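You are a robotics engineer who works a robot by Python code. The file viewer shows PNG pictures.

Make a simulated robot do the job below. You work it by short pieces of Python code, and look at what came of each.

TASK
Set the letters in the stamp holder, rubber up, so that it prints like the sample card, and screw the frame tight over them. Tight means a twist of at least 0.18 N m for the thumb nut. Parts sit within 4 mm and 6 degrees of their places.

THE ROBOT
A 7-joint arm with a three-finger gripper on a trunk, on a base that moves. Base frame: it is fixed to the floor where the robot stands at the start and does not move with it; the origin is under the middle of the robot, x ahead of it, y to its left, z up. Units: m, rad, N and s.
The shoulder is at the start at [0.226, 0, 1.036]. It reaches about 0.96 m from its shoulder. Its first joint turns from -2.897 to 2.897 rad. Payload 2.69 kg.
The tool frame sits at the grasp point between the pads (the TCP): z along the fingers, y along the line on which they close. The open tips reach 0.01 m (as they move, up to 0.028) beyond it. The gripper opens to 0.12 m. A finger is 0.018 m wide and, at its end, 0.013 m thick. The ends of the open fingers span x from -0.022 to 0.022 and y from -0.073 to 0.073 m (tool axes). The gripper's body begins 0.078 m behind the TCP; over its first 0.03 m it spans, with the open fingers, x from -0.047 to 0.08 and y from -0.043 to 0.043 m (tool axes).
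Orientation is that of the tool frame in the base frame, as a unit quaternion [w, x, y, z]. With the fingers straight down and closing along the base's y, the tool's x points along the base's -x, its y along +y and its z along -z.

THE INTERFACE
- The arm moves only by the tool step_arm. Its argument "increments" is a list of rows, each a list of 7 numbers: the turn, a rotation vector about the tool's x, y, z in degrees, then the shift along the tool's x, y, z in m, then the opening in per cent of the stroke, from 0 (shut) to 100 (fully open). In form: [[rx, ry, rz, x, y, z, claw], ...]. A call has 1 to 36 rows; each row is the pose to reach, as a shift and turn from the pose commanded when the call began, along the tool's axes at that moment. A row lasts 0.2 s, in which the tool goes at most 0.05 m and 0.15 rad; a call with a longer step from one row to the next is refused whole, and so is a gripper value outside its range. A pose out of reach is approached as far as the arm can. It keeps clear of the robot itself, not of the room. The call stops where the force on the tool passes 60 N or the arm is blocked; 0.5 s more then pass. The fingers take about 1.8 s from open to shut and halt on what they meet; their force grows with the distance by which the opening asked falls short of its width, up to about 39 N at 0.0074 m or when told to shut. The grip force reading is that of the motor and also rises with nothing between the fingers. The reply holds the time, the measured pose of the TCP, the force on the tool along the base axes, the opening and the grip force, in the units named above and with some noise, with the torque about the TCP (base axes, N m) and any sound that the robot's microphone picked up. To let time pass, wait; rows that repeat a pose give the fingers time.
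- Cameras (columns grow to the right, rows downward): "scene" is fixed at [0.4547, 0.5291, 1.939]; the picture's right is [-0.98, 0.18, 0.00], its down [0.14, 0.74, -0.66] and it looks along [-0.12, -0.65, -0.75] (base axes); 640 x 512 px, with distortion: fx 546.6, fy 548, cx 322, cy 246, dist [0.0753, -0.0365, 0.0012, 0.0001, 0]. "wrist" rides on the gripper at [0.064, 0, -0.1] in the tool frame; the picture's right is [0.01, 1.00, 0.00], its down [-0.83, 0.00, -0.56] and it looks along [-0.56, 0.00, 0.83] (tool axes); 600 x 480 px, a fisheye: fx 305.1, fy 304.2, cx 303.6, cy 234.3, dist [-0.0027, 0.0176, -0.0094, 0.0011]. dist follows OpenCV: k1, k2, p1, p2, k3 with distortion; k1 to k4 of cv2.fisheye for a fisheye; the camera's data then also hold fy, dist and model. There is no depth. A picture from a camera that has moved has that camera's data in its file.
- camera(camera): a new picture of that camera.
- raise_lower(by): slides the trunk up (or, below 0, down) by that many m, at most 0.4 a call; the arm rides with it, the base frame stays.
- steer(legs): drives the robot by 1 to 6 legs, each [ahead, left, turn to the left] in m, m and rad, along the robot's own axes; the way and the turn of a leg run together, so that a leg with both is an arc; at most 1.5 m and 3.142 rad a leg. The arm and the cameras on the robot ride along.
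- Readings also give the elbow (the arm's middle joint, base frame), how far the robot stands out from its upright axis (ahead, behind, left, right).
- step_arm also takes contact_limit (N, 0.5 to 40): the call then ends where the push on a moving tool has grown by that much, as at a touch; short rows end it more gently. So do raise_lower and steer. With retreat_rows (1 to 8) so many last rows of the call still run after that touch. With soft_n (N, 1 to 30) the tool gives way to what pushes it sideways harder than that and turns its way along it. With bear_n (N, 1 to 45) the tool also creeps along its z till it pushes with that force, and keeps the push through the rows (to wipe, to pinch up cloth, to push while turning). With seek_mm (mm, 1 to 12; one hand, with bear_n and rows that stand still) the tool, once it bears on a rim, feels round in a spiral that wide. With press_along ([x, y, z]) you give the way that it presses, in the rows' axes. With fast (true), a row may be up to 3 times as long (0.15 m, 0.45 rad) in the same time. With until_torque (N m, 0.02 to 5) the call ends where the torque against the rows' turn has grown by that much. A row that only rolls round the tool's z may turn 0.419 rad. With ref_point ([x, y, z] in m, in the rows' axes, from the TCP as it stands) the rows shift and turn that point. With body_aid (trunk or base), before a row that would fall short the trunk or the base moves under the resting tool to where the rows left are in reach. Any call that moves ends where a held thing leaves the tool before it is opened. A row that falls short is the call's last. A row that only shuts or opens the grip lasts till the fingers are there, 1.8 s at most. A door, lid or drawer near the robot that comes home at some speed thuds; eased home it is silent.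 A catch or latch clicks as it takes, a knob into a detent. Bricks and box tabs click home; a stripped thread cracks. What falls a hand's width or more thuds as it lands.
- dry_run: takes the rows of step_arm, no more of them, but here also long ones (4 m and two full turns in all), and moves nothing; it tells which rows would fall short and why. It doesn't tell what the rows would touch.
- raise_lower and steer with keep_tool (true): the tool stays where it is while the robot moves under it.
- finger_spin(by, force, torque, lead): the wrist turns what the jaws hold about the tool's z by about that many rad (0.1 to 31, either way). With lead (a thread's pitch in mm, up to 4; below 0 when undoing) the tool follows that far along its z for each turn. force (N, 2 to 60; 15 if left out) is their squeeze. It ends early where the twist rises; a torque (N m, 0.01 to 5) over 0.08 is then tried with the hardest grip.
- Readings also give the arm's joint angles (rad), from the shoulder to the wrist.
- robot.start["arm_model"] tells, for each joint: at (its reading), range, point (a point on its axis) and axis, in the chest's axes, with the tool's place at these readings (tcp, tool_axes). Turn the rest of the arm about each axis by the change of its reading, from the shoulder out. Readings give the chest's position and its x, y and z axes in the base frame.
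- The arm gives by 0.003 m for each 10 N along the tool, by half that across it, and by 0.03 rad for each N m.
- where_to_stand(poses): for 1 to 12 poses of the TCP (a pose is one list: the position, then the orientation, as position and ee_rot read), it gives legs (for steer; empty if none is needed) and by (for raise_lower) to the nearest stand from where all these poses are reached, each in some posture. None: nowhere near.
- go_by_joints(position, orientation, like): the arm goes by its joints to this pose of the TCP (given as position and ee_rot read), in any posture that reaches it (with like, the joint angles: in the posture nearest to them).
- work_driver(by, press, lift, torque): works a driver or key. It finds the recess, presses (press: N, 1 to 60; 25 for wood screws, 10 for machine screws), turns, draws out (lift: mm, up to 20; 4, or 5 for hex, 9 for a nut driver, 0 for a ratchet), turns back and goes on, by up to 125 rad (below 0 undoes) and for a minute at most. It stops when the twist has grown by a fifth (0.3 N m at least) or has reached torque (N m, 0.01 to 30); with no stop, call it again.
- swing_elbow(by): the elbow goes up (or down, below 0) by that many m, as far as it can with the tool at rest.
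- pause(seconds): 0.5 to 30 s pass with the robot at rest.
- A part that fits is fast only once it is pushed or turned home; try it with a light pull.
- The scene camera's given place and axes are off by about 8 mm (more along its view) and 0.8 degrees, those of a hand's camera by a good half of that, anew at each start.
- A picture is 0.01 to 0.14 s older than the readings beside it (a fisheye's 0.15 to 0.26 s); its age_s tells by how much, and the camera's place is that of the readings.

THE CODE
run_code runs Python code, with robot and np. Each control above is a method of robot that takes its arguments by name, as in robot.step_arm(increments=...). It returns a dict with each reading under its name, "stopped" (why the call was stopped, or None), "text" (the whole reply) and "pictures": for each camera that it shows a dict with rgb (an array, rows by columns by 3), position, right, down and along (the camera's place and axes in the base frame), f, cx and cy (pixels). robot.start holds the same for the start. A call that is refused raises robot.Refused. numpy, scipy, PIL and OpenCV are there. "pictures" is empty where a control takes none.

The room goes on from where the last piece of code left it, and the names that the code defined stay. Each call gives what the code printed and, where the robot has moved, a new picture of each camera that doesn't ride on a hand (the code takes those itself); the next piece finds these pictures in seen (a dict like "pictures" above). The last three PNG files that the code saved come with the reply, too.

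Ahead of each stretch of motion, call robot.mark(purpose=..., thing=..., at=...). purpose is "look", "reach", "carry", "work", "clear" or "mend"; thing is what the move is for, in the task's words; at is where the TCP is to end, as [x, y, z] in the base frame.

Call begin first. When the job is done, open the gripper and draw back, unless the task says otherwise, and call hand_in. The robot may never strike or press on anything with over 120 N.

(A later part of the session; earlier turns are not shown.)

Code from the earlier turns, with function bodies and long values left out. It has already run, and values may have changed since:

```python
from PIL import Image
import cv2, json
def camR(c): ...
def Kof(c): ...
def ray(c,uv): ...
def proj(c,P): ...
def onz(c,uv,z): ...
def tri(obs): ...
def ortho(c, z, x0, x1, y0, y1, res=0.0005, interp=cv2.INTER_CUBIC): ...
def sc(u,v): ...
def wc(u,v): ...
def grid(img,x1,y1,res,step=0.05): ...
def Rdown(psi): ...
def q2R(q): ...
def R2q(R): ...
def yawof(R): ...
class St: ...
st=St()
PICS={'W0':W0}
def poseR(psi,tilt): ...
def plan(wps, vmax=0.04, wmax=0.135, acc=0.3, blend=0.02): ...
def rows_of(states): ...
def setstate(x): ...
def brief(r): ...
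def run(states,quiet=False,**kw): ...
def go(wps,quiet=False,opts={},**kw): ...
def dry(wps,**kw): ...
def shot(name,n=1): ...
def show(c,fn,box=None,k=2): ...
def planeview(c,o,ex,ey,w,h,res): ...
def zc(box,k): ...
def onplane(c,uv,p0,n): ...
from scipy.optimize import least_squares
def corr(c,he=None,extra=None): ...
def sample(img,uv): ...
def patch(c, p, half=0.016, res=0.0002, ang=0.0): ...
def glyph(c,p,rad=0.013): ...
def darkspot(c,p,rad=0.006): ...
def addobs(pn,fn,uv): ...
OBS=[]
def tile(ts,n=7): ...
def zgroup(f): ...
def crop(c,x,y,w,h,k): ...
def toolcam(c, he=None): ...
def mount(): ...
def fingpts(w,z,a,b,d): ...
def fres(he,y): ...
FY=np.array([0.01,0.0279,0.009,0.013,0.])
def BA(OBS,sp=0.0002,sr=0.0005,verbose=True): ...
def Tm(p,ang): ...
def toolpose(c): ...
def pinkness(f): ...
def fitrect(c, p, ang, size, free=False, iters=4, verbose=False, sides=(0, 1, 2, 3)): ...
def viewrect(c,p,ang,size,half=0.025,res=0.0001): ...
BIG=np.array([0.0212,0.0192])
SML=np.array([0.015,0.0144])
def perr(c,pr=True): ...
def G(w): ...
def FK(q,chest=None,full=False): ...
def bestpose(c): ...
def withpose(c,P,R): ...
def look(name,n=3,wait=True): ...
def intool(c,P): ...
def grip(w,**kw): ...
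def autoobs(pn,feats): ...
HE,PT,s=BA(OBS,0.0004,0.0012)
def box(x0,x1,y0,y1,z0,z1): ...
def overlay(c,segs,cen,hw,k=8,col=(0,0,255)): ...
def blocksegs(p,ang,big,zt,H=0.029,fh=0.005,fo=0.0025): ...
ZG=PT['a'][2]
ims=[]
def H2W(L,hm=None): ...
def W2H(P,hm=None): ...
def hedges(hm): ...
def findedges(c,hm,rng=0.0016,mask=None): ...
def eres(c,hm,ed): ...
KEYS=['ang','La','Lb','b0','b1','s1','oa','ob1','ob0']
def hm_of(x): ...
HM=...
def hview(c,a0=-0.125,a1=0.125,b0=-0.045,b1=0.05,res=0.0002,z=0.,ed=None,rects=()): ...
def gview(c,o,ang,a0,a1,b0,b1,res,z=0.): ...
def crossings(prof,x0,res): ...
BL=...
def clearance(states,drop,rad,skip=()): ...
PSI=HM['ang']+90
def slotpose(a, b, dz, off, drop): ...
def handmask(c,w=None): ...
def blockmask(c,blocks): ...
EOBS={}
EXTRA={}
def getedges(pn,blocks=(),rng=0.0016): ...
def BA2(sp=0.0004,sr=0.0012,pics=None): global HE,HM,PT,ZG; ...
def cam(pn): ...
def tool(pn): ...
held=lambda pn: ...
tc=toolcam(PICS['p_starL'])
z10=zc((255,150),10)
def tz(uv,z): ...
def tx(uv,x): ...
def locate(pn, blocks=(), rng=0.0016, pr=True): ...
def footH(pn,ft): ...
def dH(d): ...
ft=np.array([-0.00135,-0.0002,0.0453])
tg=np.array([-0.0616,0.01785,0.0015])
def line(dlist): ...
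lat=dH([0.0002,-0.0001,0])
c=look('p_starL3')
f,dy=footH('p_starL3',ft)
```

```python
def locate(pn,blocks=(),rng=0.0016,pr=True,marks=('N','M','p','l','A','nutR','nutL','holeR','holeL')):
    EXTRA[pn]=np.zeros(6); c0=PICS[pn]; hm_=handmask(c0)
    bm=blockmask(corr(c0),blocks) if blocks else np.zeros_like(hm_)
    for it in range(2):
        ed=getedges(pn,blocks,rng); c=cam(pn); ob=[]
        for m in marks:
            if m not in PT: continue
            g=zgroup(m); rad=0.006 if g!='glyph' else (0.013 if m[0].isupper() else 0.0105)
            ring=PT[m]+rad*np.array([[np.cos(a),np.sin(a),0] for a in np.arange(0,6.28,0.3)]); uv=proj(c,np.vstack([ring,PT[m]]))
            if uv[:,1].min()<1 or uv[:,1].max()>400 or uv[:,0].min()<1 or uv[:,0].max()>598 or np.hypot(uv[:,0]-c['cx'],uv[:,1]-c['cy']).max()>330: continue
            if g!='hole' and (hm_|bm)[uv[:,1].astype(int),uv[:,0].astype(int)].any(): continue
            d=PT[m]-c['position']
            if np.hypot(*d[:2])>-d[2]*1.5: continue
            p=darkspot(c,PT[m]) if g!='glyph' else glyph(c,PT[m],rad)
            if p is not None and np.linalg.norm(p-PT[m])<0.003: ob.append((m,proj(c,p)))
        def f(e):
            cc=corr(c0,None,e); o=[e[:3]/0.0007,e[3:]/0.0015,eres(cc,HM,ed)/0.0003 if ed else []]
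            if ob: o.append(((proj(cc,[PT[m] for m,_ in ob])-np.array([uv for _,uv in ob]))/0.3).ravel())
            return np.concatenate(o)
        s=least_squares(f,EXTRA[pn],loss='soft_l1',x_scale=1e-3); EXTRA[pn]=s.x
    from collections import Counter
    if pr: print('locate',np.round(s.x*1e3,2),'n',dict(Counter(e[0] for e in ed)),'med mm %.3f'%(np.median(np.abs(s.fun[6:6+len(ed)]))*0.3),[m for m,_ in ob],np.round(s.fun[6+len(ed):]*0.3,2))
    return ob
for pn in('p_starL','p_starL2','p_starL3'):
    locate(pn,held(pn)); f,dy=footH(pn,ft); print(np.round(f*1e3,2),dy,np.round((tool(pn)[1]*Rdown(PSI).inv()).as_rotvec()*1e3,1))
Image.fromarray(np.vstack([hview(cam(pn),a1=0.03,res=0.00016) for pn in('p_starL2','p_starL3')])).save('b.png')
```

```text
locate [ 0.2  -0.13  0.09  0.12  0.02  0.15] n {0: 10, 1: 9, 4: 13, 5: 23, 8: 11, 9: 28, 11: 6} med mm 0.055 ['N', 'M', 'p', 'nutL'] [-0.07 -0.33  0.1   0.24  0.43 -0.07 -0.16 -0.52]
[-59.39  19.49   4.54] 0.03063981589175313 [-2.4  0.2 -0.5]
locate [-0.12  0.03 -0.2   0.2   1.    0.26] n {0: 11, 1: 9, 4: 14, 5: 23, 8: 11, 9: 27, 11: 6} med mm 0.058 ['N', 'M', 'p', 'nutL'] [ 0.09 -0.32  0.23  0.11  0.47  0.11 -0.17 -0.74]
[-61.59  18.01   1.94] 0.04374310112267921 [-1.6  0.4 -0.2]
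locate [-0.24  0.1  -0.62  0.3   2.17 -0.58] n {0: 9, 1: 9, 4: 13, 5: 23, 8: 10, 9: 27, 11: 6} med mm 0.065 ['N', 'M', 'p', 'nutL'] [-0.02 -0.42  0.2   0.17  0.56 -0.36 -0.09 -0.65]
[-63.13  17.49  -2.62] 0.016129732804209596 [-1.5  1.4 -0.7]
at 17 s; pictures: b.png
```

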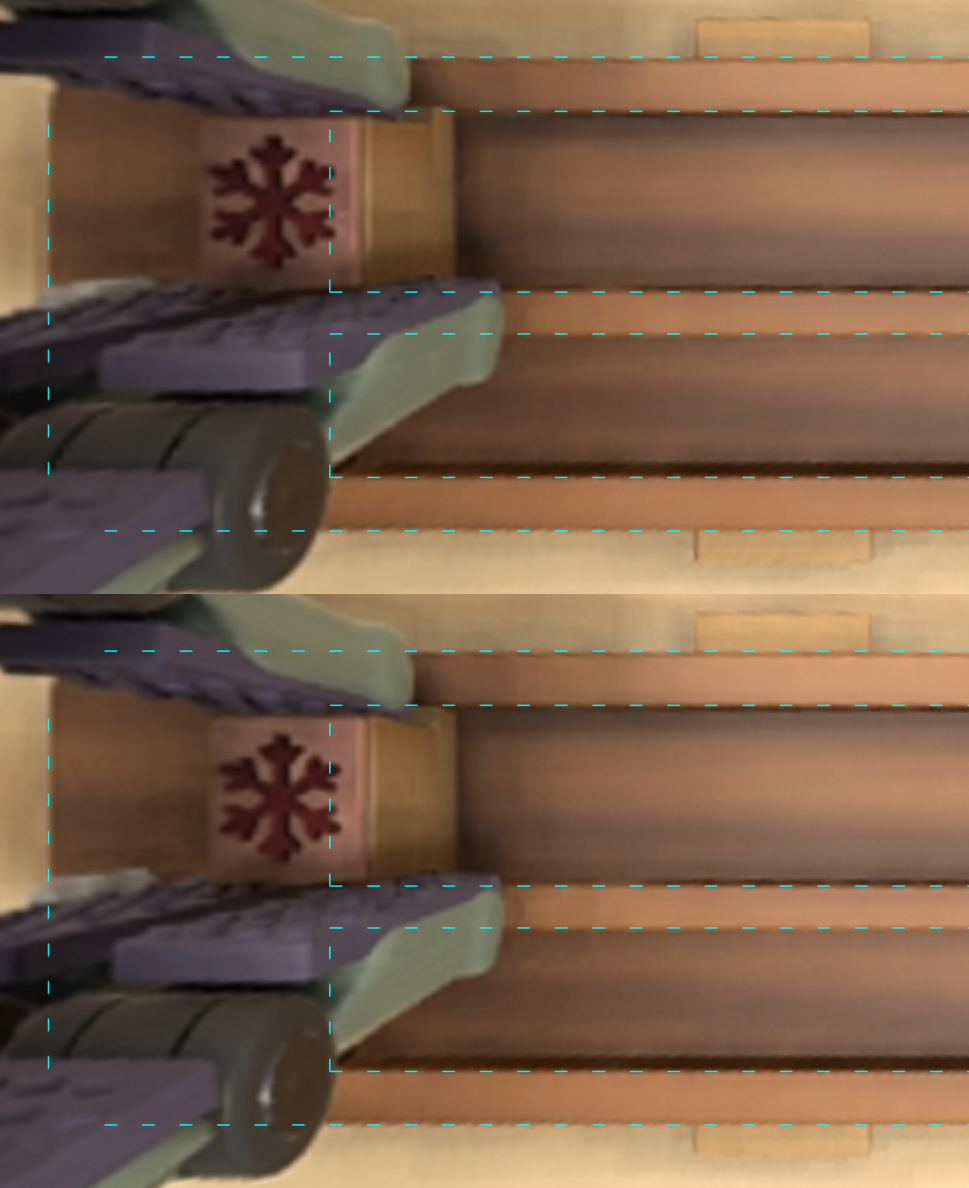

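```python
d=dH([0.0012,0.0003,-0.0025])
r=run(line([d*0.5,d,d,d]))
c=look('p_starL4'); brief(st.last)
locate('p_starL4',held('p_starL4')); f,dy=footH('p_starL4',ft); print(np.round(f*1e3,2),dy)
show(c,'a.png',(255,150,355,260),8)
```

```text
t 18.3 pos [0.5391, -0.0717, 0.8976] err mm [ 1.8  1.4 -0.8] yaw 73.7 z [ 0.002 -0.003] F [0.8, 0.1, -0.6] T [-0.02, -0.02, 0.01] w 0.0219 gf 11.6 stop None
   q [-1.016, 1.838, 1.354, 2.372, 1.232, 1.522, 0.476] elbow [0.4371, 0.2763, 1.1397] trunk [-0.613, 0.0]
   extra {'mean force': [0.04, -0.22, -0.2], "joints allow a turn about the tool's z of": [2.618, -3.491]}
t 18.8 pos [0.5391, -0.0717, 0.8976] err mm [ 1.8  1.4 -0.8] yaw 73.7 z [ 0.002 -0.003] F [0.2, 0.5, -0.2] T [0.01, 0.02, -0.01] w 0.0219 gf 11.3 stop None
   q [-1.016, 1.838, 1.354, 2.372, 1.232, 1.522, 0.476] elbow [0.4371, 0.2763, 1.1397] trunk [-0.613, 0.0]
   extra {'mean force': [0.01, -0.22, 0.12]}
locate [ 0.27 -0.07 -0.14  0.16  1.95  0.03] n {0: 9, 1: 9, 4: 13, 5: 22, 8: 9, 9: 26, 11: 6} med mm 0.053 ['N', 'M', 'p', 'nutL'] [ 0.05 -0.32  0.31  0.21  0.48 -0.26 -0.09 -0.4 ]
[-61.92  17.72  -4.8 ] 0.030203815913942833
at 19 s; pictures: scene, a.png
```

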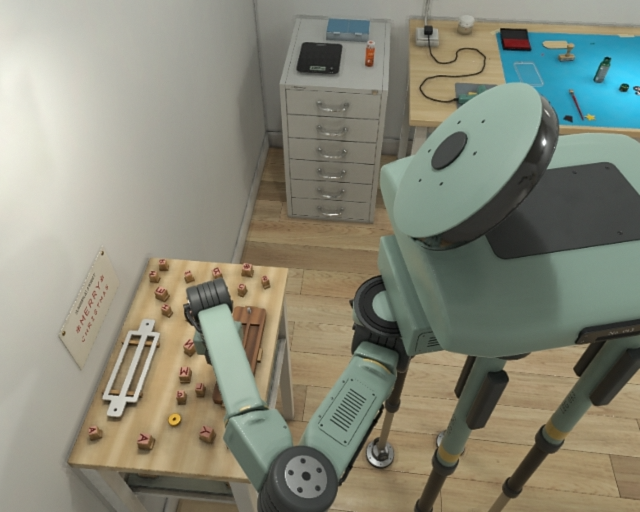

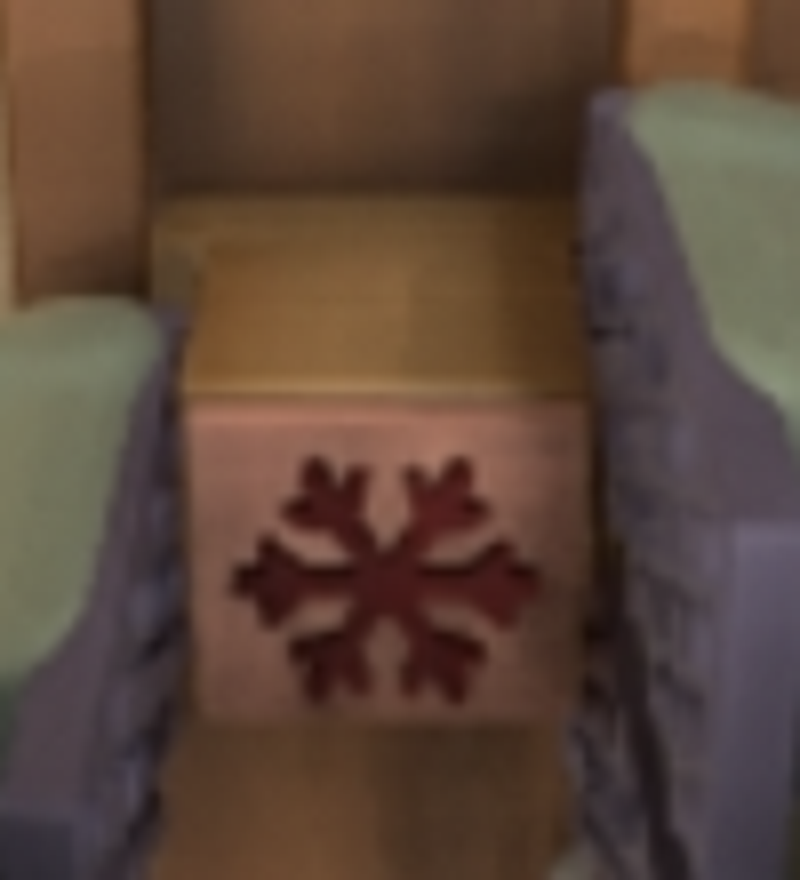

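```python
d=dH([0.0,0.0003,-0.0028])
r=run(line([d*0.5,d,d,d]))
c=look('p_starL5'); brief(st.last)
locate('p_starL5',held('p_starL5')); f,dy=footH('p_starL5',ft); print(np.round(f*1e3,2),dy)
show(c,'a.png',(255,150,355,260),8)
```

```text
t 19.9 pos [0.5391, -0.0723, 0.8948] err mm [ 1.6  0.9 -0.8] yaw 73.7 z [ 0.002 -0.003] F [0.0, 0.8, -1.2] T [0.04, 0.0, 0.0] w 0.0219 gf 11.0 stop None
   q [-1.012, 1.836, 1.363, 2.374, 1.239, 1.518, 0.473] elbow [0.4356, 0.2746, 1.1377] trunk [-0.613, 0.0]
   extra {'mean force': [0.33, 0.08, 0.03], "joints allow a turn about the tool's z of": [2.618, -3.491]}
t 20.4 pos [0.5392, -0.0722, 0.8949] err mm [ 1.7  1.  -0.7] yaw 73.7 z [ 0.002 -0.003] F [-0.2, 0.0, 0.2] T [0.0, 0.0, 0.03] w 0.0219 gf 11.3 stop None
   q [-1.014, 1.836, 1.363, 2.374, 1.239, 1.518, 0.473] elbow [0.4356, 0.2746, 1.1377] trunk [-0.613, 0.0]
   extra {'mean force': [0.03, -0.3, -0.26]}
locate [ 0.26 -0.17 -0.31  0.02  2.24  0.08] n {0: 9, 1: 8, 4: 12, 5: 22, 8: 10, 9: 26, 11: 6} med mm 0.051 ['N', 'M', 'p', 'nutL'] [ 0.08 -0.3   0.44  0.33  0.33 -0.37 -0.18 -0.45]
[-61.55  17.96  -7.97] 0.014269169660529712
at 20 s; pictures: scene, a.png
```

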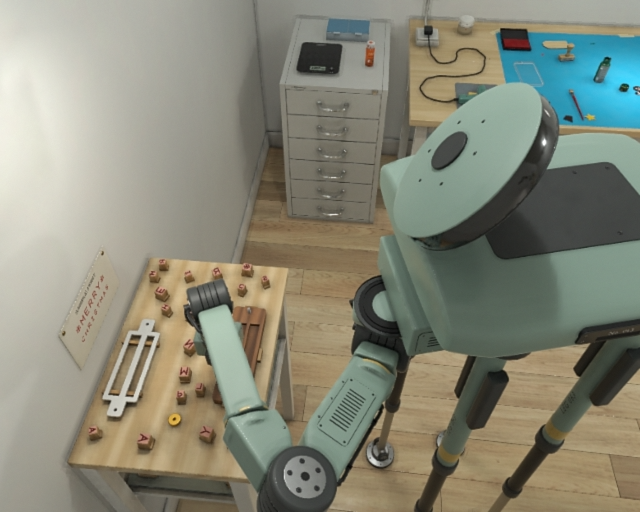

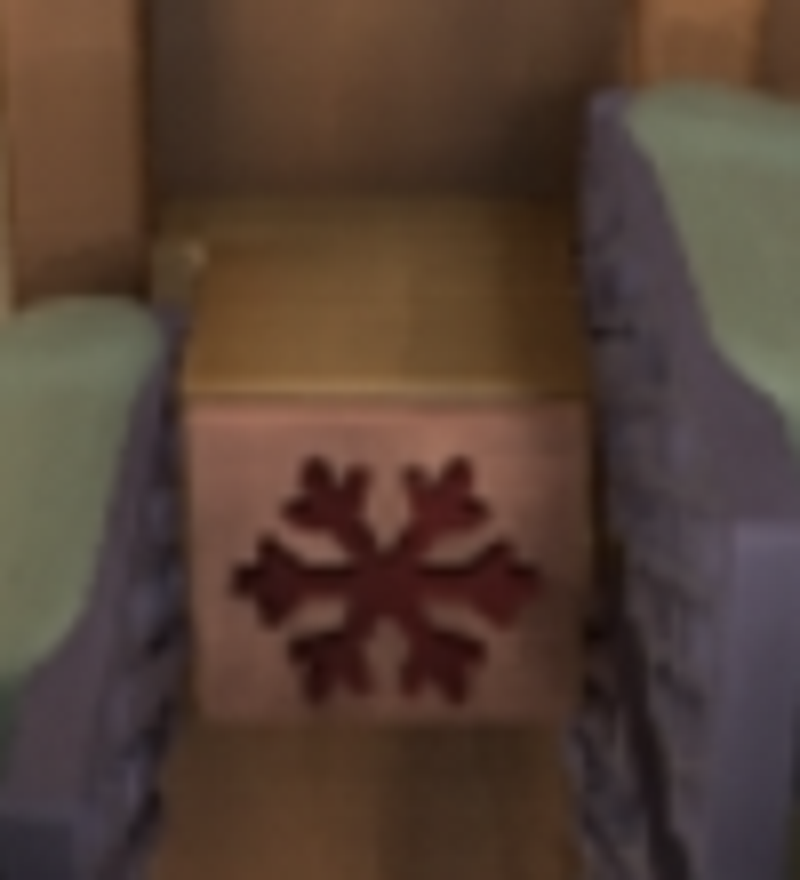

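```python
d=dH([-0.0002,0.0001,-0.0018])
r=run(line([d*0.6,d,d,d]))
c=look('p_starL6'); brief(st.last)
locate('p_starL6',held('p_starL6')); f,dy=footH('p_starL6',ft); print(np.round(f*1e3,2),dy)
for pn in('c_starL','p_starL','p_starL2','p_starL3','p_starL4','p_starL5','p_starL6'):
    t=toolcam(PICS[pn]); print(pn,np.round(glyph(t,[-0.001,0,0.0148],0.0095)*1e3,2))
show(c,'a.png',(255,150,355,260),8)
```

```text
t 21.3 pos [0.5403, -0.0728, 0.8931] err mm [ 2.6  0.3 -0.7] yaw 73.7 z [ 0.002 -0.003] F [0.0, 0.3, 0.5] T [0.0, 0.0, 0.01] w 0.0219 gf 11.2 stop None
   q [-1.012, 1.834, 1.368, 2.375, 1.244, 1.515, 0.473] elbow [0.4367, 0.2752, 1.1349] trunk [-0.613, 0.0]
   extra {'mean force': [-0.04, 0.27, -0.27], "joints allow a turn about the tool's z of": [2.618, -3.491]}
t 21.8 pos [0.5404, -0.0728, 0.8932] err mm [ 2.7  0.3 -0.6] yaw 73.7 z [ 0.002 -0.003] F [-0.9, 0.6, -0.2] T [-0.01, -0.03, 0.0] w 0.0219 gf 10.8 stop None
   q [-1.012, 1.834, 1.368, 2.375, 1.244, 1.517, 0.473] elbow [0.4367, 0.2752, 1.1349] trunk [-0.613, 0.0]
   extra {'mean force': [-0.31, 0.04, -0.33]}
locate [-0.02  0.03 -0.02  1.19  2.71 -0.65] n {0: 9, 1: 8, 4: 12, 5: 23, 8: 10, 9: 26, 11: 6} med mm 0.057 ['N', 'M', 'p', 'nutL'] [-0.01 -0.49  0.31  0.06  0.07 -0.75  0.05 -0.68]
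[-61.81  18.04  -9.44] -0.028299163603101363
c_starL [-1.18 -0.1  14.8 ]
p_starL [-1.16  0.17 14.8 ]
p_starL2 [-1.1   0.26 14.8 ]
p_starL3 [-1.27  0.2  14.8 ]
p_starL4 [-1.27  0.18 14.8 ]
p_starL5 [-1.36  0.2  14.8 ]
p_starL6 [-1.26  0.17 14.8 ]
at 22 s; pictures: scene, a.png
```

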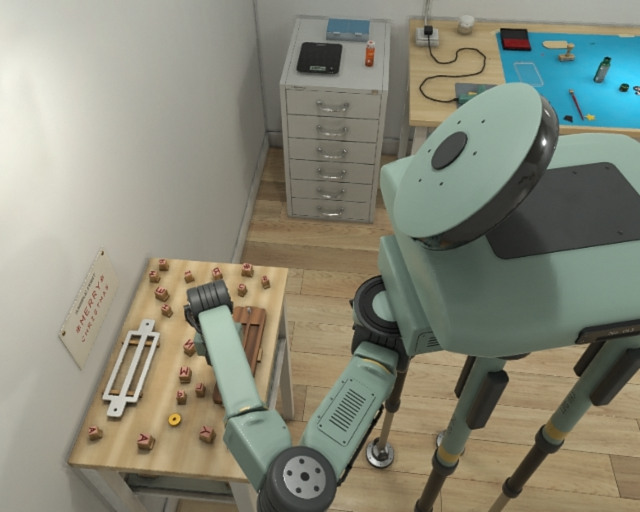

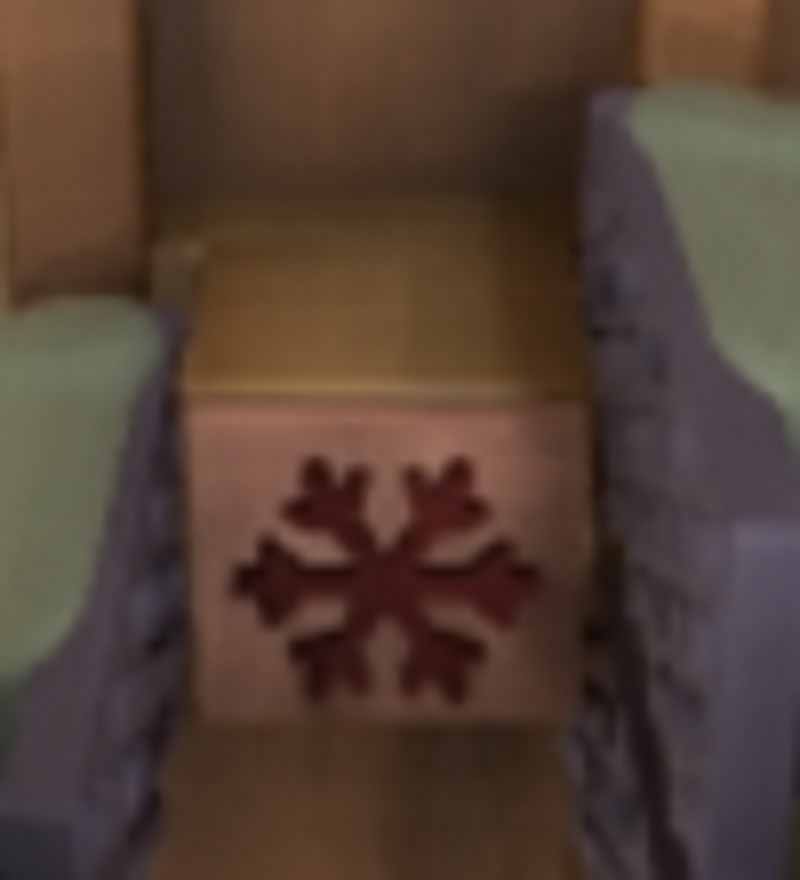

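```python
for pn in('p_starL2','p_starL6'):
    c=cam(pn); bs=np.arange(-0.029,-0.020,0.0002); A,B=np.meshgrid(np.arange(-0.03,0.02,0.001),bs)
    pr=sample(c['rgb'],proj(c,H2W(np.stack([A,B,A*0],-1)))).mean((1,2)); print(pn,W2H(c['position']),[(round(b*1e3,1),int(p)) for b,p in zip(bs,pr)])
c=cam('L1'); as_=np.arange(0.066,0.075,0.0002); A,B=np.meshgrid(as_,np.arange(0.008,0.028,0.001))
pr=sample(c['rgb'],proj(c,H2W(np.stack([A,B,A*0],-1)))).mean((0,2)); print(W2H(c['position']),[(round(b*1e3,1),int(p)) for b,p in zip(as_,pr)])
d=dH([0,0,-0.0015])
r=run(line([d*0.6,d,d,d]))
c=look('p_starL7'); brief(st.last)
locate('p_starL7',held('p_starL7')); f,dy=footH('p_starL7',ft); print(np.round(f*1e3,2),dy)
print(np.round(glyph(toolcam(c),[-0.001,0,0.0148],0.0095)*1e3,2))
```

```text
p_starL2 [0.00707269 0.01827608 0.14378051] [(np.float64(-29.0), 130), (np.float64(-28.8), 129), (np.float64(-28.6), 129), (np.float64(-28.4), 128), (np.float64(-28.2), 128), (np.float64(-28.0), 127), (np.float64(-27.8), 127), (np.float64(-27.6), 127), (np.float64(-27.4), 127), (np.float64(-27.2), 126), (np.float64(-27.0), 122), (np.float64(-26.8), 115), (np.float64(-26.6), 104), (np.float64(-26.4), 89), (np.float64(-26.2), 73), (np.float64(-26.0), 57), (np.float64(-25.8), 44), (np.float64(-25.6), 37), (np.float64(-25.4), 34), (np.float64(-25.2), 33), (np.float64(-25.0), 32), (np.float64(-24.8), 33), (np.float64(-24.6), 34), (np.float64(-24.4), 37), (np.float64(-24.2), 43), (np.float64(-24.0), 53), (np.float64(-23.8), 63), (np.float64(-23.6), 72), (np.float64(-23.4), 77), (np.float64(-23.2), 79), (np.float64(-23.0), 80), (np.float64(-22.8), 81), (np.float64(-22.6), 81), (np.float64(-22.4), 82), (np.float64(-22.2), 83), (np.float64(-22.0), 84), (np.float64(-21.8), 86), (np.float64(-21.6), 87), (np.float64(-21.4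), 88), (np.float64(-21.2), 89), (np.float64(-21.0), 90), (np.float64(-20.8), 91), (np.float64(-20.6), 92), (np.float64(-20.4), 93), (np.float64(-20.2), 93)]
p_starL6 [0.00691303 0.01846383 0.13237107] [(np.float64(-29.0), 127), (np.float64(-28.8), 127), (np.float64(-28.6), 126), (np.float64(-28.4), 126), (np.float64(-28.2), 125), (np.float64(-28.0), 125), (np.float64(-27.8), 125), (np.float64(-27.6), 124), (np.float64(-27.4), 124), (np.float64(-27.2), 123), (np.float64(-27.0), 120), (np.float64(-26.8), 113), (np.float64(-26.6), 102), (np.float64(-26.4), 86), (np.float64(-26.2), 69), (np.float64(-26.0), 52), (np.float64(-25.8), 40), (np.float64(-25.6), 34), (np.float64(-25.4), 31), (np.float64(-25.2), 31), (np.float64(-25.0), 31), (np.float64(-24.8), 31), (np.float64(-24.6), 30), (np.float64(-24.4), 31), (np.float64(-24.2), 34), (np.float64(-24.0), 41), (np.float64(-23.8), 51), (np.float64(-23.6), 61), (np.float64(-23.4), 69), (np.float64(-23.2), 74), (np.float64(-23.0), 76), (np.float64(-22.8), 77), (np.float64(-22.6), 77), (np.float64(-22.4), 78), (np.float64(-22.2), 79), (np.float64(-22.0), 81), (np.float64(-21.8), 82), (np.float64(-21.6), 84), (np.float64(-21.4), 85), (np.float64(-21.2), 86), (np.float64(-21.0), 87), (np.float64(-20.8), 88), (np.float64(-20.6), 89), (np.float64(-20.4), 89), (np.float64(-20.2), 89)]
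[-0.00882362 -0.0246585   0.19876166] [(np.float64(66.0), 92), (np.float64(66.2), 91), (np.float64(66.4), 91), (np.float64(66.6), 90), (np.float64(66.8), 90), (np.float64(67.0), 89), (np.float64(67.2), 88), (np.float64(67.4), 87), (np.float64(67.6), 87), (np.float64(67.8), 86), (np.float64(68.0), 85), (np.float64(68.2), 84), (np.float64(68.4), 82), (np.float64(68.6), 79), (np.float64(68.8), 75), (np.float64(69.0), 68), (np.float64(69.2), 60), (np.float64(69.4), 50), (np.float64(69.6), 41), (np.float64(69.8), 33), (np.float64(70.0), 28), (np.float64(70.2), 24), (np.float64(70.4), 22), (np.float64(70.6), 21), (np.float64(70.8), 21), (np.float64(71.0), 21), (np.float64(71.2), 22), (np.float64(71.4), 26), (np.float64(71.6), 31), (np.float64(71.8), 40), (np.float64(72.0), 52), (np.float64(72.2), 68), (np.float64(72.4), 85), (np.float64(72.6), 101), (np.float64(72.8), 114), (np.float64(73.0), 123), (np.float64(73.2), 129), (np.float64(73.4), 132), (np.float64(73.6), 134), (np.float64(73.8), 135), (np.float64(74.0), 135), (np.float64(74.2), 134), (np.float64(74.4), 134), (np.float64(74.6), 133), (np.float64(74.8), 133)]
t 22.7 pos [0.5403, -0.0725, 0.8926] err mm [2.6 0.6 0.3] yaw 73.9 z [ 0.002 -0.003] F [0.4, 0.0, 2.9] T [0.01, -0.02, -0.01] w 0.0219 gf 11.0 stop None
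   q [-1.012, 1.833, 1.372, 2.377, 1.248, 1.513, 0.471] elbow [0.4367, 0.2752, 1.1349] trunk [-0.613, 0.0]
   extra {'mean force': [-0.19, -0.1, 1.66], "joints allow a turn about the tool's z of": [2.618, -3.491]}
t 23.2 pos [0.5403, -0.0725, 0.8925] err mm [2.6 0.6 0.2] yaw 73.9 z [ 0.004 -0.005] F [0.3, 1.4, 2.8] T [0.03, -0.04, 0.0] w 0.0219 gf 11.5 stop None
   q [-1.014, 1.833, 1.37, 2.377, 1.248, 1.513, 0.471] elbow [0.4367, 0.2752, 1.1349] trunk [-0.613, 0.0]
   extra {'mean force': [-0.2, 0.57, 3.25]}
locate [-0.2  -0.11 -0.49  2.05  3.01 -1.26] n {0: 8, 1: 8, 4: 12, 5: 22, 8: 9, 9: 26, 11: 6} med mm 0.056 ['N', 'M', 'p', 'nutL'] [-0.08 -0.81  0.38 -0.12  0.9  -0.37 -0.14 -0.65]
[-61.95  18.02 -10.59] -0.006702470862514076
[-1.33  0.22 14.8 ]
at 23 s; pictures: scene
```

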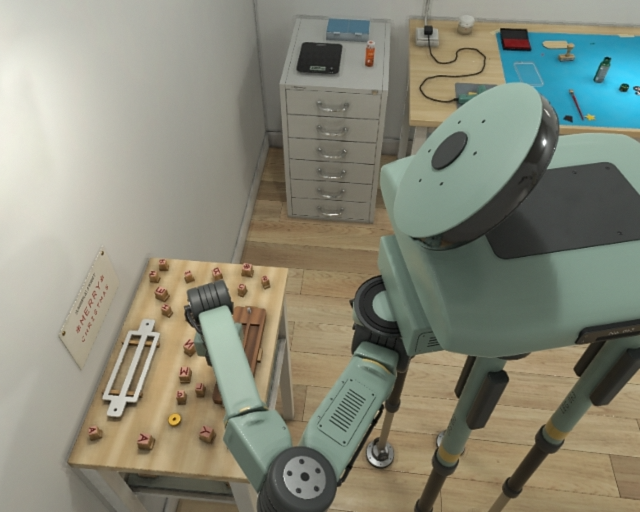

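```python
robot.mark(purpose='clear',thing='big snowflake letter (left)',at=list(st.p+[0,0,0.04]))
r=grip(0.030); c=look('r_starL'); brief(st.last)
for pn in('p_starL2','p_starL4','p_starL6'):
    for m,uv in locate(pn,held(pn),pr=False): addobs(pn,m,uv)
for k in('p_starL3','p_starL5','p_starL7'): EOBS.pop(k,None)
import inspect
_HZ=[None]
def BA2(sp=0.0006,sr=0.0015,pics=None,hz=None):
    global HE,HM,PT,ZG
    from collections import Counter
    OO=[o for o in OBS if pics is None or o[0] in pics]
    cnt=Counter(f for _,f,_ in OO); O=[o for o in OO if cnt[o[1]]>=2 and zgroup(o[1])!='holder']
    EO={k:v for k,v in EOBS.items() if (pics is None or k in pics) and len(v)}
    fs=sorted({f for _,f,_ in O}); pn=sorted({p for p,_,_ in O}|set(EO)); gs=sorted({zgroup(f) for f in fs})
    z0={'hole':.8545,'nut':.85,'stud':.874,'glyph':.8678}
    x0=np.r_[HE,np.ravel([EXTRA.get(p,np.zeros(6)) for p in pn]),[z0[g] for g in gs],np.ravel([np.mean([onz(corr(PICS[p]),uv,z0[zgroup(f)])[0,:2] for p,ff,uv in O if ff==f],0) for f in fs]),HM['o'][2],HM['o'][:2],[HM[k] for k in KEYS],FY]
    n1=6+6*len(pn); n2=n1+len(gs); n3=n2+2*len(fs); x0[n3+3]*=1e-3
    def pt(x,f): i=fs.index(f); return np.r_[x[n2+2*i:n2+2*i+2],x[n1+gs.index(zgroup(f))]]
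    def hmx(x):
        y=x[n3+1:-5].copy(); y[2]*=1e3; hm=hm_of(y); hm['o'][2]=x[n3]; return hm
    def res(x):
        out=[x[:3]/0.004,x[3:6]/0.007,fres(x[:6],x[-5:])]; hm=hmx(x)
        if hz is not None: out.append([(x[n3]-x[n1+gs.index('glyph')]-hz)/0.00005])
        for i,p in enumerate(pn):
            e=x[6+6*i:12+6*i]; out.append(np.r_[e[:3]/sp,e[3:]/sr]); c=corr(PICS[p],x[:6],e)
            o=[(f,uv) for pp,f,uv in O if pp==p]
            if o: out.append(((proj(c,[pt(x,f) for f,_ in o])-np.array([uv for _,uv in o]))/0.35).ravel())
            if p in EO: out.append(eres(c,hm,EO[p])/(0.0012 if p=='W0' else 0.0004))
        return np.concatenate(out)
    s=least_squares(res,x0,loss='soft_l1',f_scale=1.5,x_scale=1e-3,max_nfev=25)
    sd=np.sqrt(np.diag(np.linalg.pinv(s.jac.T@s.jac)))
    HE=s.x[:6].copy(); HM=hmx(s.x); PT.update({f:pt(s.x,f) for f in fs}); ZG=s.x[n1+gs.index('glyph')]
    for i,p in enumerate(pn): EXTRA[p]=s.x[6+6*i:12+6*i].copy()
    print('HE',np.round(HE*1e3,2),'sd',np.round(sd[:6]*1e3,2),'cost %.1f'%s.cost,'fing',np.round(s.x[-5:]*1e3,2))
    print({g:float(round(s.x[n1+i],4)) for i,g in enumerate(gs)},{k:np.round(v,4).tolist() for k,v in HM.items()})
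    for p in pn: print(' ',p,np.round(EXTRA[p]*1e3,2))
getedges('W0',rng=0.003)
BA2()
BA2(hz=-0.013)
show(c,'a.png',(240,140,370,270),7)
```

```text
t 23.8 pos [0.5391, -0.0715, 0.8903] err mm [ 1.4  1.6 -2. ] yaw 73.9 z [ 0.004 -0.005] F [-0.5, -0.2, 0.1] T [0.04, 0.05, -0.02] w 0.0297 gf 0.0 stop None
   q [-1.014, 1.833, 1.374, 2.379, 1.251, 1.511, 0.471] elbow [0.4412, 0.272, 1.1336] trunk [-0.613, 0.0]
   extra {'mean force': [-0.43, 0.06, 0.86], "joints allow a turn about the tool's z of": [2.618, -3.491]}
t 24.3 pos [0.5392, -0.0715, 0.8903] err mm [ 1.5  1.6 -2. ] yaw 73.9 z [ 0.004 -0.005] F [0.2, 1.1, 0.1] T [-0.02, -0.01, 0.0] w 0.0297 gf 0.0 stop None
   q [-1.014, 1.833, 1.374, 2.379, 1.251, 1.511, 0.471] elbow [0.4412, 0.272, 1.1336] trunk [-0.613, 0.0]
   extra {'mean force': [0.03, -0.34, 0.04]}
HE [-0.21 -5.51  1.35 -2.01  3.09  4.25] sd [0.24 0.45 0.79 1.33 1.5  1.38] cost 81.6 fing [ 9.9  27.73  8.96 13.12  0.07]
{'glyph': 0.8682, 'hole': 0.8546, 'nut': 0.8503, 'stud': 0.874} {'o': [0.5054, -0.1256, 0.8567], 'ang': -16.2441, 'La': 0.0725, 'Lb': 0.0726, 'b0': 0.0034, 'b1': 0.0324, 's0': -0.0034, 's1': -0.0264, 'oa': 0.1177, 'ob1': 0.041, 'ob0': -0.035}
  L1 [-0.14  0.77 -0.06  0.92  0.4  -0.6 ]
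  W0 [ 0.01 -0.29  0.27 -1.1  -0.28  0.48]
  g_starL [ 0.15 -0.39 -0.21  0.09 -0.56  1.53]
  h_starL [-0.21  0.08  0.19  0.44  0.73 -0.68]
  p_starL [ 0.2  -0.13  0.13 -0.05 -1.19  0.07]
  p_starL2 [-0.07  0.07 -0.16 -0.27  0.17  0.26]
  p_starL4 [ 0.19 -0.04 -0.14 -0.26  0.27  0.15]
  p_starL6 [-0.12  0.06 -0.02  0.45  1.03 -0.73]
HE [-0.06 -5.67  1.07 -3.03  2.14  3.98] sd [0.24 0.45 0.79 1.36 1.48 1.41] cost 93.6 fing [ 9.91 27.83  8.99 13.16  0.15]
{'glyph': 0.8687, 'hole': 0.8551, 'nut': 0.8507, 'stud': 0.8739} {'o': [0.5054, -0.1257, 0.8557], 'ang': -16.2603, 'La': 0.073, 'Lb': 0.073, 'b0': 0.0034, 'b1': 0.0326, 's0': -0.0034, 's1': -0.0266, 'oa': 0.1185, 'ob1': 0.0413, 'ob0': -0.0352}
  L1 [-0.15  0.7   0.13  1.48  0.76 -0.93]
  W0 [-0.16  0.12  0.11 -0.34 -0.83 -0.74]
  g_starL [ 0.09 -0.51  0.15  0.1  -0.32  1.59]
  h_starL [-0.28 -0.04  0.59  0.37  0.98 -0.44]
  p_starL [ 0.29 -0.26 -0.04  0.29 -1.43  0.49]
  p_starL2 [ 0.02  0.06 -0.34 -0.56 -0.05  0.5 ]
  p_starL4 [ 0.26 -0.05 -0.32 -0.6  -0.2   0.5 ]
  p_starL6 [-0.06  0.05 -0.22  0.05  0.45 -0.35]
at 24 s; pictures: scene, a.png
```

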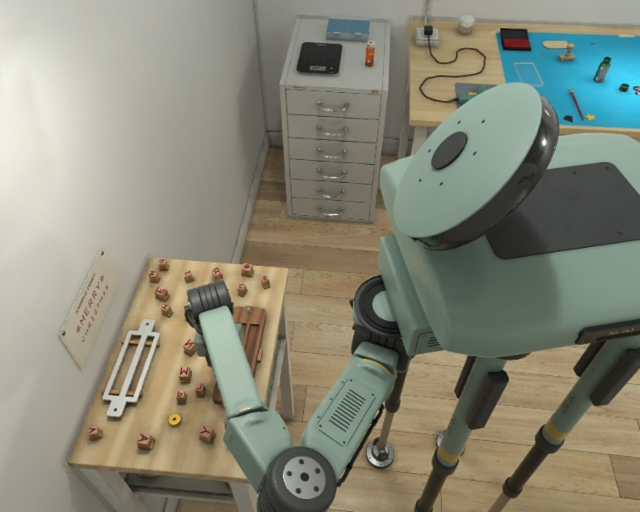

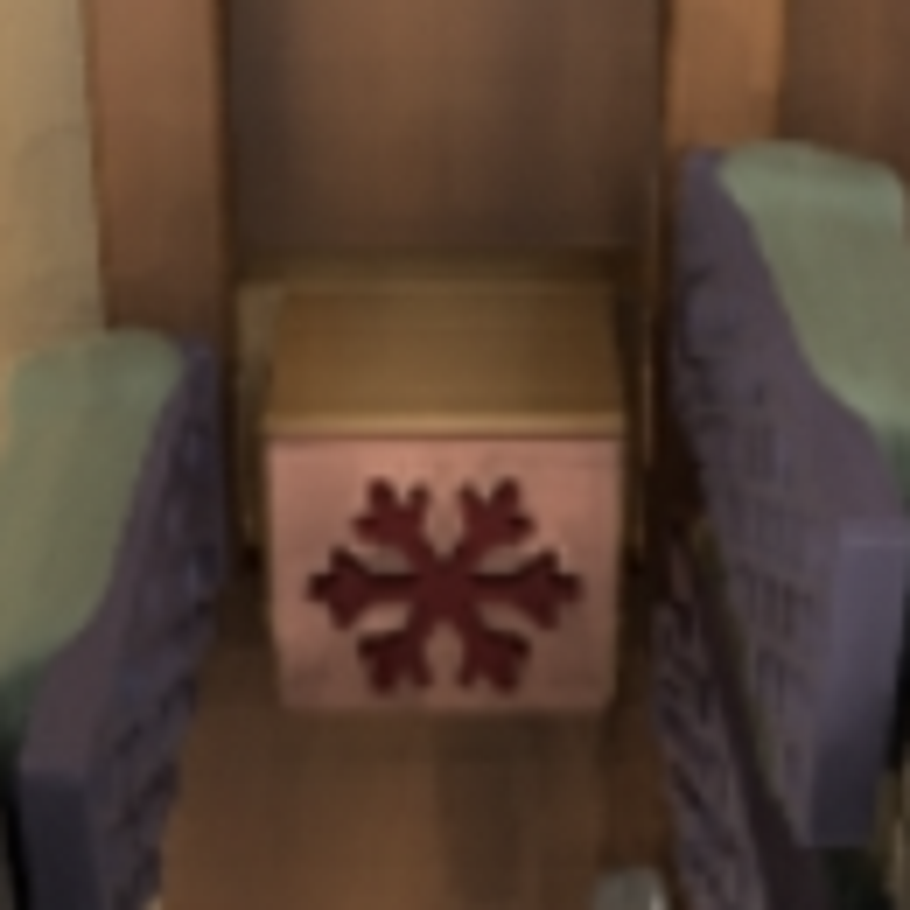

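```python
BA2(hz=-0.0122)
ZS=ZG+0.0100   # glyph height of set letters
for pn in('p_starL2','p_starL3','p_starL7','r_starL'):
    locate(pn,held(pn)); f,dy=footH(pn,ft); print(pn,np.round(f*1e3,2),dy)
g=glyph(cam('r_starL'),H2W([-0.062,0.018,ZS-HM['o'][2]]),0.0095); print('star',np.round(W2H(g)*1e3,2))
print('pick tool z',tool('g_starL')[0],ZG)
def sync(pn):
    st.p=tool(pn)[0].copy()
sync('r_starL')
q=fitrect(cam('h_starL'),[*BL['Y'][:2],ZG-0.0017],-31,BIG+0.0005,verbose=True)
print(PT['Y'])
```

```text
HE [-0.14 -5.59  1.22 -2.53  2.65  4.14] sd [0.24 0.45 0.79 1.33 1.48 1.39] cost 84.4 fing [ 9.9  27.77  8.98 13.14  0.11]
{'glyph': 0.8684, 'hole': 0.8548, 'nut': 0.8505, 'stud': 0.874} {'o': [0.5054, -0.1257, 0.8562], 'ang': -16.2521, 'La': 0.0728, 'Lb': 0.0728, 'b0': 0.0034, 'b1': 0.0325, 's0': -0.0034, 's1': -0.0265, 'oa': 0.1181, 'ob1': 0.0412, 'ob0': -0.0351}
  L1 [-0.15  0.74  0.04  1.19  0.59 -0.75]
  W0 [-0.07 -0.1   0.19 -0.74 -0.53 -0.1 ]
  g_starL [ 0.12 -0.44 -0.04  0.1  -0.45  1.56]
  h_starL [-0.24  0.03  0.37  0.41  0.86 -0.58]
  p_starL [ 0.24 -0.19  0.05  0.14 -1.31  0.28]
  p_starL2 [-0.03  0.07 -0.25 -0.41  0.06  0.38]
  p_starL4 [ 0.22 -0.04 -0.23 -0.42  0.04  0.32]
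  p_starL6 [-0.09  0.06 -0.12  0.25  0.75 -0.55]
locate [-0.05  0.08 -0.26 -0.45 -0.    0.29] n {0: 11, 1: 9, 4: 14, 5: 23, 8: 11, 9: 27, 11: 6} med mm 0.044 ['N', 'M', 'p', 'nutL'] [ 0.02 -0.03 -0.01  0.03  0.26  0.5  -0.12 -0.25]
p_starL2 [-61.43  18.12   3.07] 0.07219204107321531
locate [-0.27  0.12 -0.69 -0.33  0.53 -0.46] n {0: 9, 1: 9, 4: 13, 5: 23, 8: 10, 9: 27, 11: 6} med mm 0.039 ['N', 'M', 'p', 'nutL'] [-0.04 -0.13 -0.    0.11  0.34 -0.04 -0.02 -0.21]
p_starL3 [-62.94  17.6   -1.49] 0.04936753697104024
locate [-0.32 -0.07 -0.59  1.15  0.68 -1.04] n {0: 8, 1: 8, 4: 12, 5: 22, 8: 9, 9: 26, 11: 6} med mm 0.036 ['N', 'M', 'p', 'nutL'] [-0.1  -0.49  0.16 -0.18  0.67 -0.01 -0.07 -0.21]
p_starL7 [-61.74  18.14  -9.5 ] 0.03202766902280274
locate [ 0.12 -0.58  0.51 -0.48 -0.09 -0.06] n {0: 9, 1: 9, 4: 12, 5: 22, 8: 10, 9: 25, 11: 6} med mm 0.028 ['N', 'M', 'p'] [-0.03 -0.11  0.17  0.04  0.04  0.1 ]
r_starL [-61.49  18.09 -10.54] 0.08386091427284015
star [-60.86  17.85  22.18]
pick tool z [ 0.75517648 -0.00531928  0.88240786] 0.8684106091469102
rect [0.5888 0.0451 0.8667] ang -30.5 size [21.7 19.7] n 16 res mm 0.78
[0.59126814 0.0438864  0.86841061]
at 24 s; pictures: none, as the robot has not moved
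```

```python
ZHOV=0.920; ZGRIP=ZG+0.0140; HB=0.0305
SET={'Star1':[-0.0611,0.0179,1]}
def setblocks(): return [(H2W([a,b,0]),HM['ang'],big,ZS-HB) for a,b,big in SET.values()]
def nearpsi(psi,ref=None):
    ref=PSI if ref is None else ref
    return (psi-ref+180)%360-180+ref
def reach(name,label,psi=None,tilt=(0,0,0),w=None,via=(),zh=None,dryonly=False,gstart=None):
    x,y,up,big=BL[name]; psi=nearpsi(up+90) if psi is None else psi
    w=w or (0.035 if big else 0.029); zh=zh or ZHOV
    ax=poseR(psi,np.array(tilt,float)).as_matrix()[:,2]
    hv=np.array([x,y,ZG-0.005])-ax*(zh-ZG+0.005)
    wp=[dict(p=st.p+[0,0,0.022],v=0.015),dict(p=st.p+[0,0,0.034],v=0.02)]+list(via)+[dict(p=hv,psi=psi,tilt=tilt,g=G(w))]
    if dryonly: return dry(wp,acc=0.5)
    robot.mark(purpose='reach',thing=label,at=[x,y,ZGRIP])
    run(plan(wp,acc=0.5),quiet=True); c=look('h_'+name); brief(st.last); perr(c); return c
def findblock(name,pn=None,verbose=True):
    x,y,up,big=BL[name]; c=corr(PICS[pn or 'h_'+name])
    g=glyph(c,[x,y,ZG],0.016 if big else 0.013)
    if g is None: print('NOT FOUND'); return None
    best=None; sz=(BIG if big else SML)+0.0005
    for da in(0,-12,12):
        q=fitrect(c,[g[0],g[1],ZG-0.0019],up+da,sz,iters=6)
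        im,P=patch(c,q[0],0.013,0.0002,q[1]); n=im.shape[0]//2; hd,hw=int(sz[0]/2/0.0002),int(sz[1]/2/0.0002)
        f=np.clip(pinkness(im),-0.1,0.2); sc_=f[n-hd:n+hd+1,n-hw:n+hw+1].mean()
        if best is None or sc_>best[0]: best=(sc_,q)
    q=fitrect(c,best[1][0],best[1][1],sz,verbose=verbose)
    print(name,'moved from map by mm',np.round((q[0][:2]-[x,y])*1e3,1),'deg %.1f'%(q[1]-up))
    return q
def pickview(name,q,psi,w,pn=None,half=0.06):
    c=corr(PICS[pn or 'h_'+name]); res=0.0002
    im,_=patch(c,q[0],half,res,q[1]); im=im.copy(); n=im.shape[0]/2-.5
    sg=1 if abs((psi-q[1]-90+180)%360-180)<90 else -1
    for x0,x1,y0,y1 in[(-.009,.009,-w/2-.013,-w/2),(.004,.022,w/2,w/2+.013),(-.022,-.004,w/2,w/2+.013)]:
        cv2.rectangle(im,(int(n+x0/res),int(n+sg*y0/res)),(int(n+x1/res),int(n+sg*y1/res)),(0,0,255),1)
    z=cv2.resize(viewrect(c,*q,half=0.015),(im.shape[0],im.shape[0]),interpolation=cv2.INTER_CUBIC)
    return np.hstack([im,z])
BL['Y']=(0.5898,0.0450,-31,1)
c=reach('Y','big letter Y'); q=findblock('Y')
show(c,'a.png',k=1.6); Image.fromarray(pickview('Y',q,st.psi,0.035)).save('b.png')
```

```text
t 27.1 pos [0.5907, 0.0451, 0.9213] err mm [0.9 0.1 1.3] yaw 59.3 z [0.002 0.004] F [-0.7, 1.1, -0.3] T [0.02, 0.02, 0.03] w 0.0347 gf 0.1 stop None
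   q [-1.257, 1.738, 1.295, 2.21, 1.274, 1.688, 1.114] elbow [0.3666, 0.3263, 1.1062] trunk [-0.613, 0.0]
   extra {'mean force': [-0.05, 0.11, 0.64]}
tool [0.5904 0.0453 0.9218] err mm [0.63 0.35 1.83] rot err mrad [ 1.6 -1.9  3.5]
rect [0.5899 0.0446 0.8665] ang -32.0 size [21.7 19.7] n 16 res mm 0.23
Y moved from map by mm [ 0.1 -0.4] deg -1.0
at 27 s; pictures: scene, a.png, b.png
```

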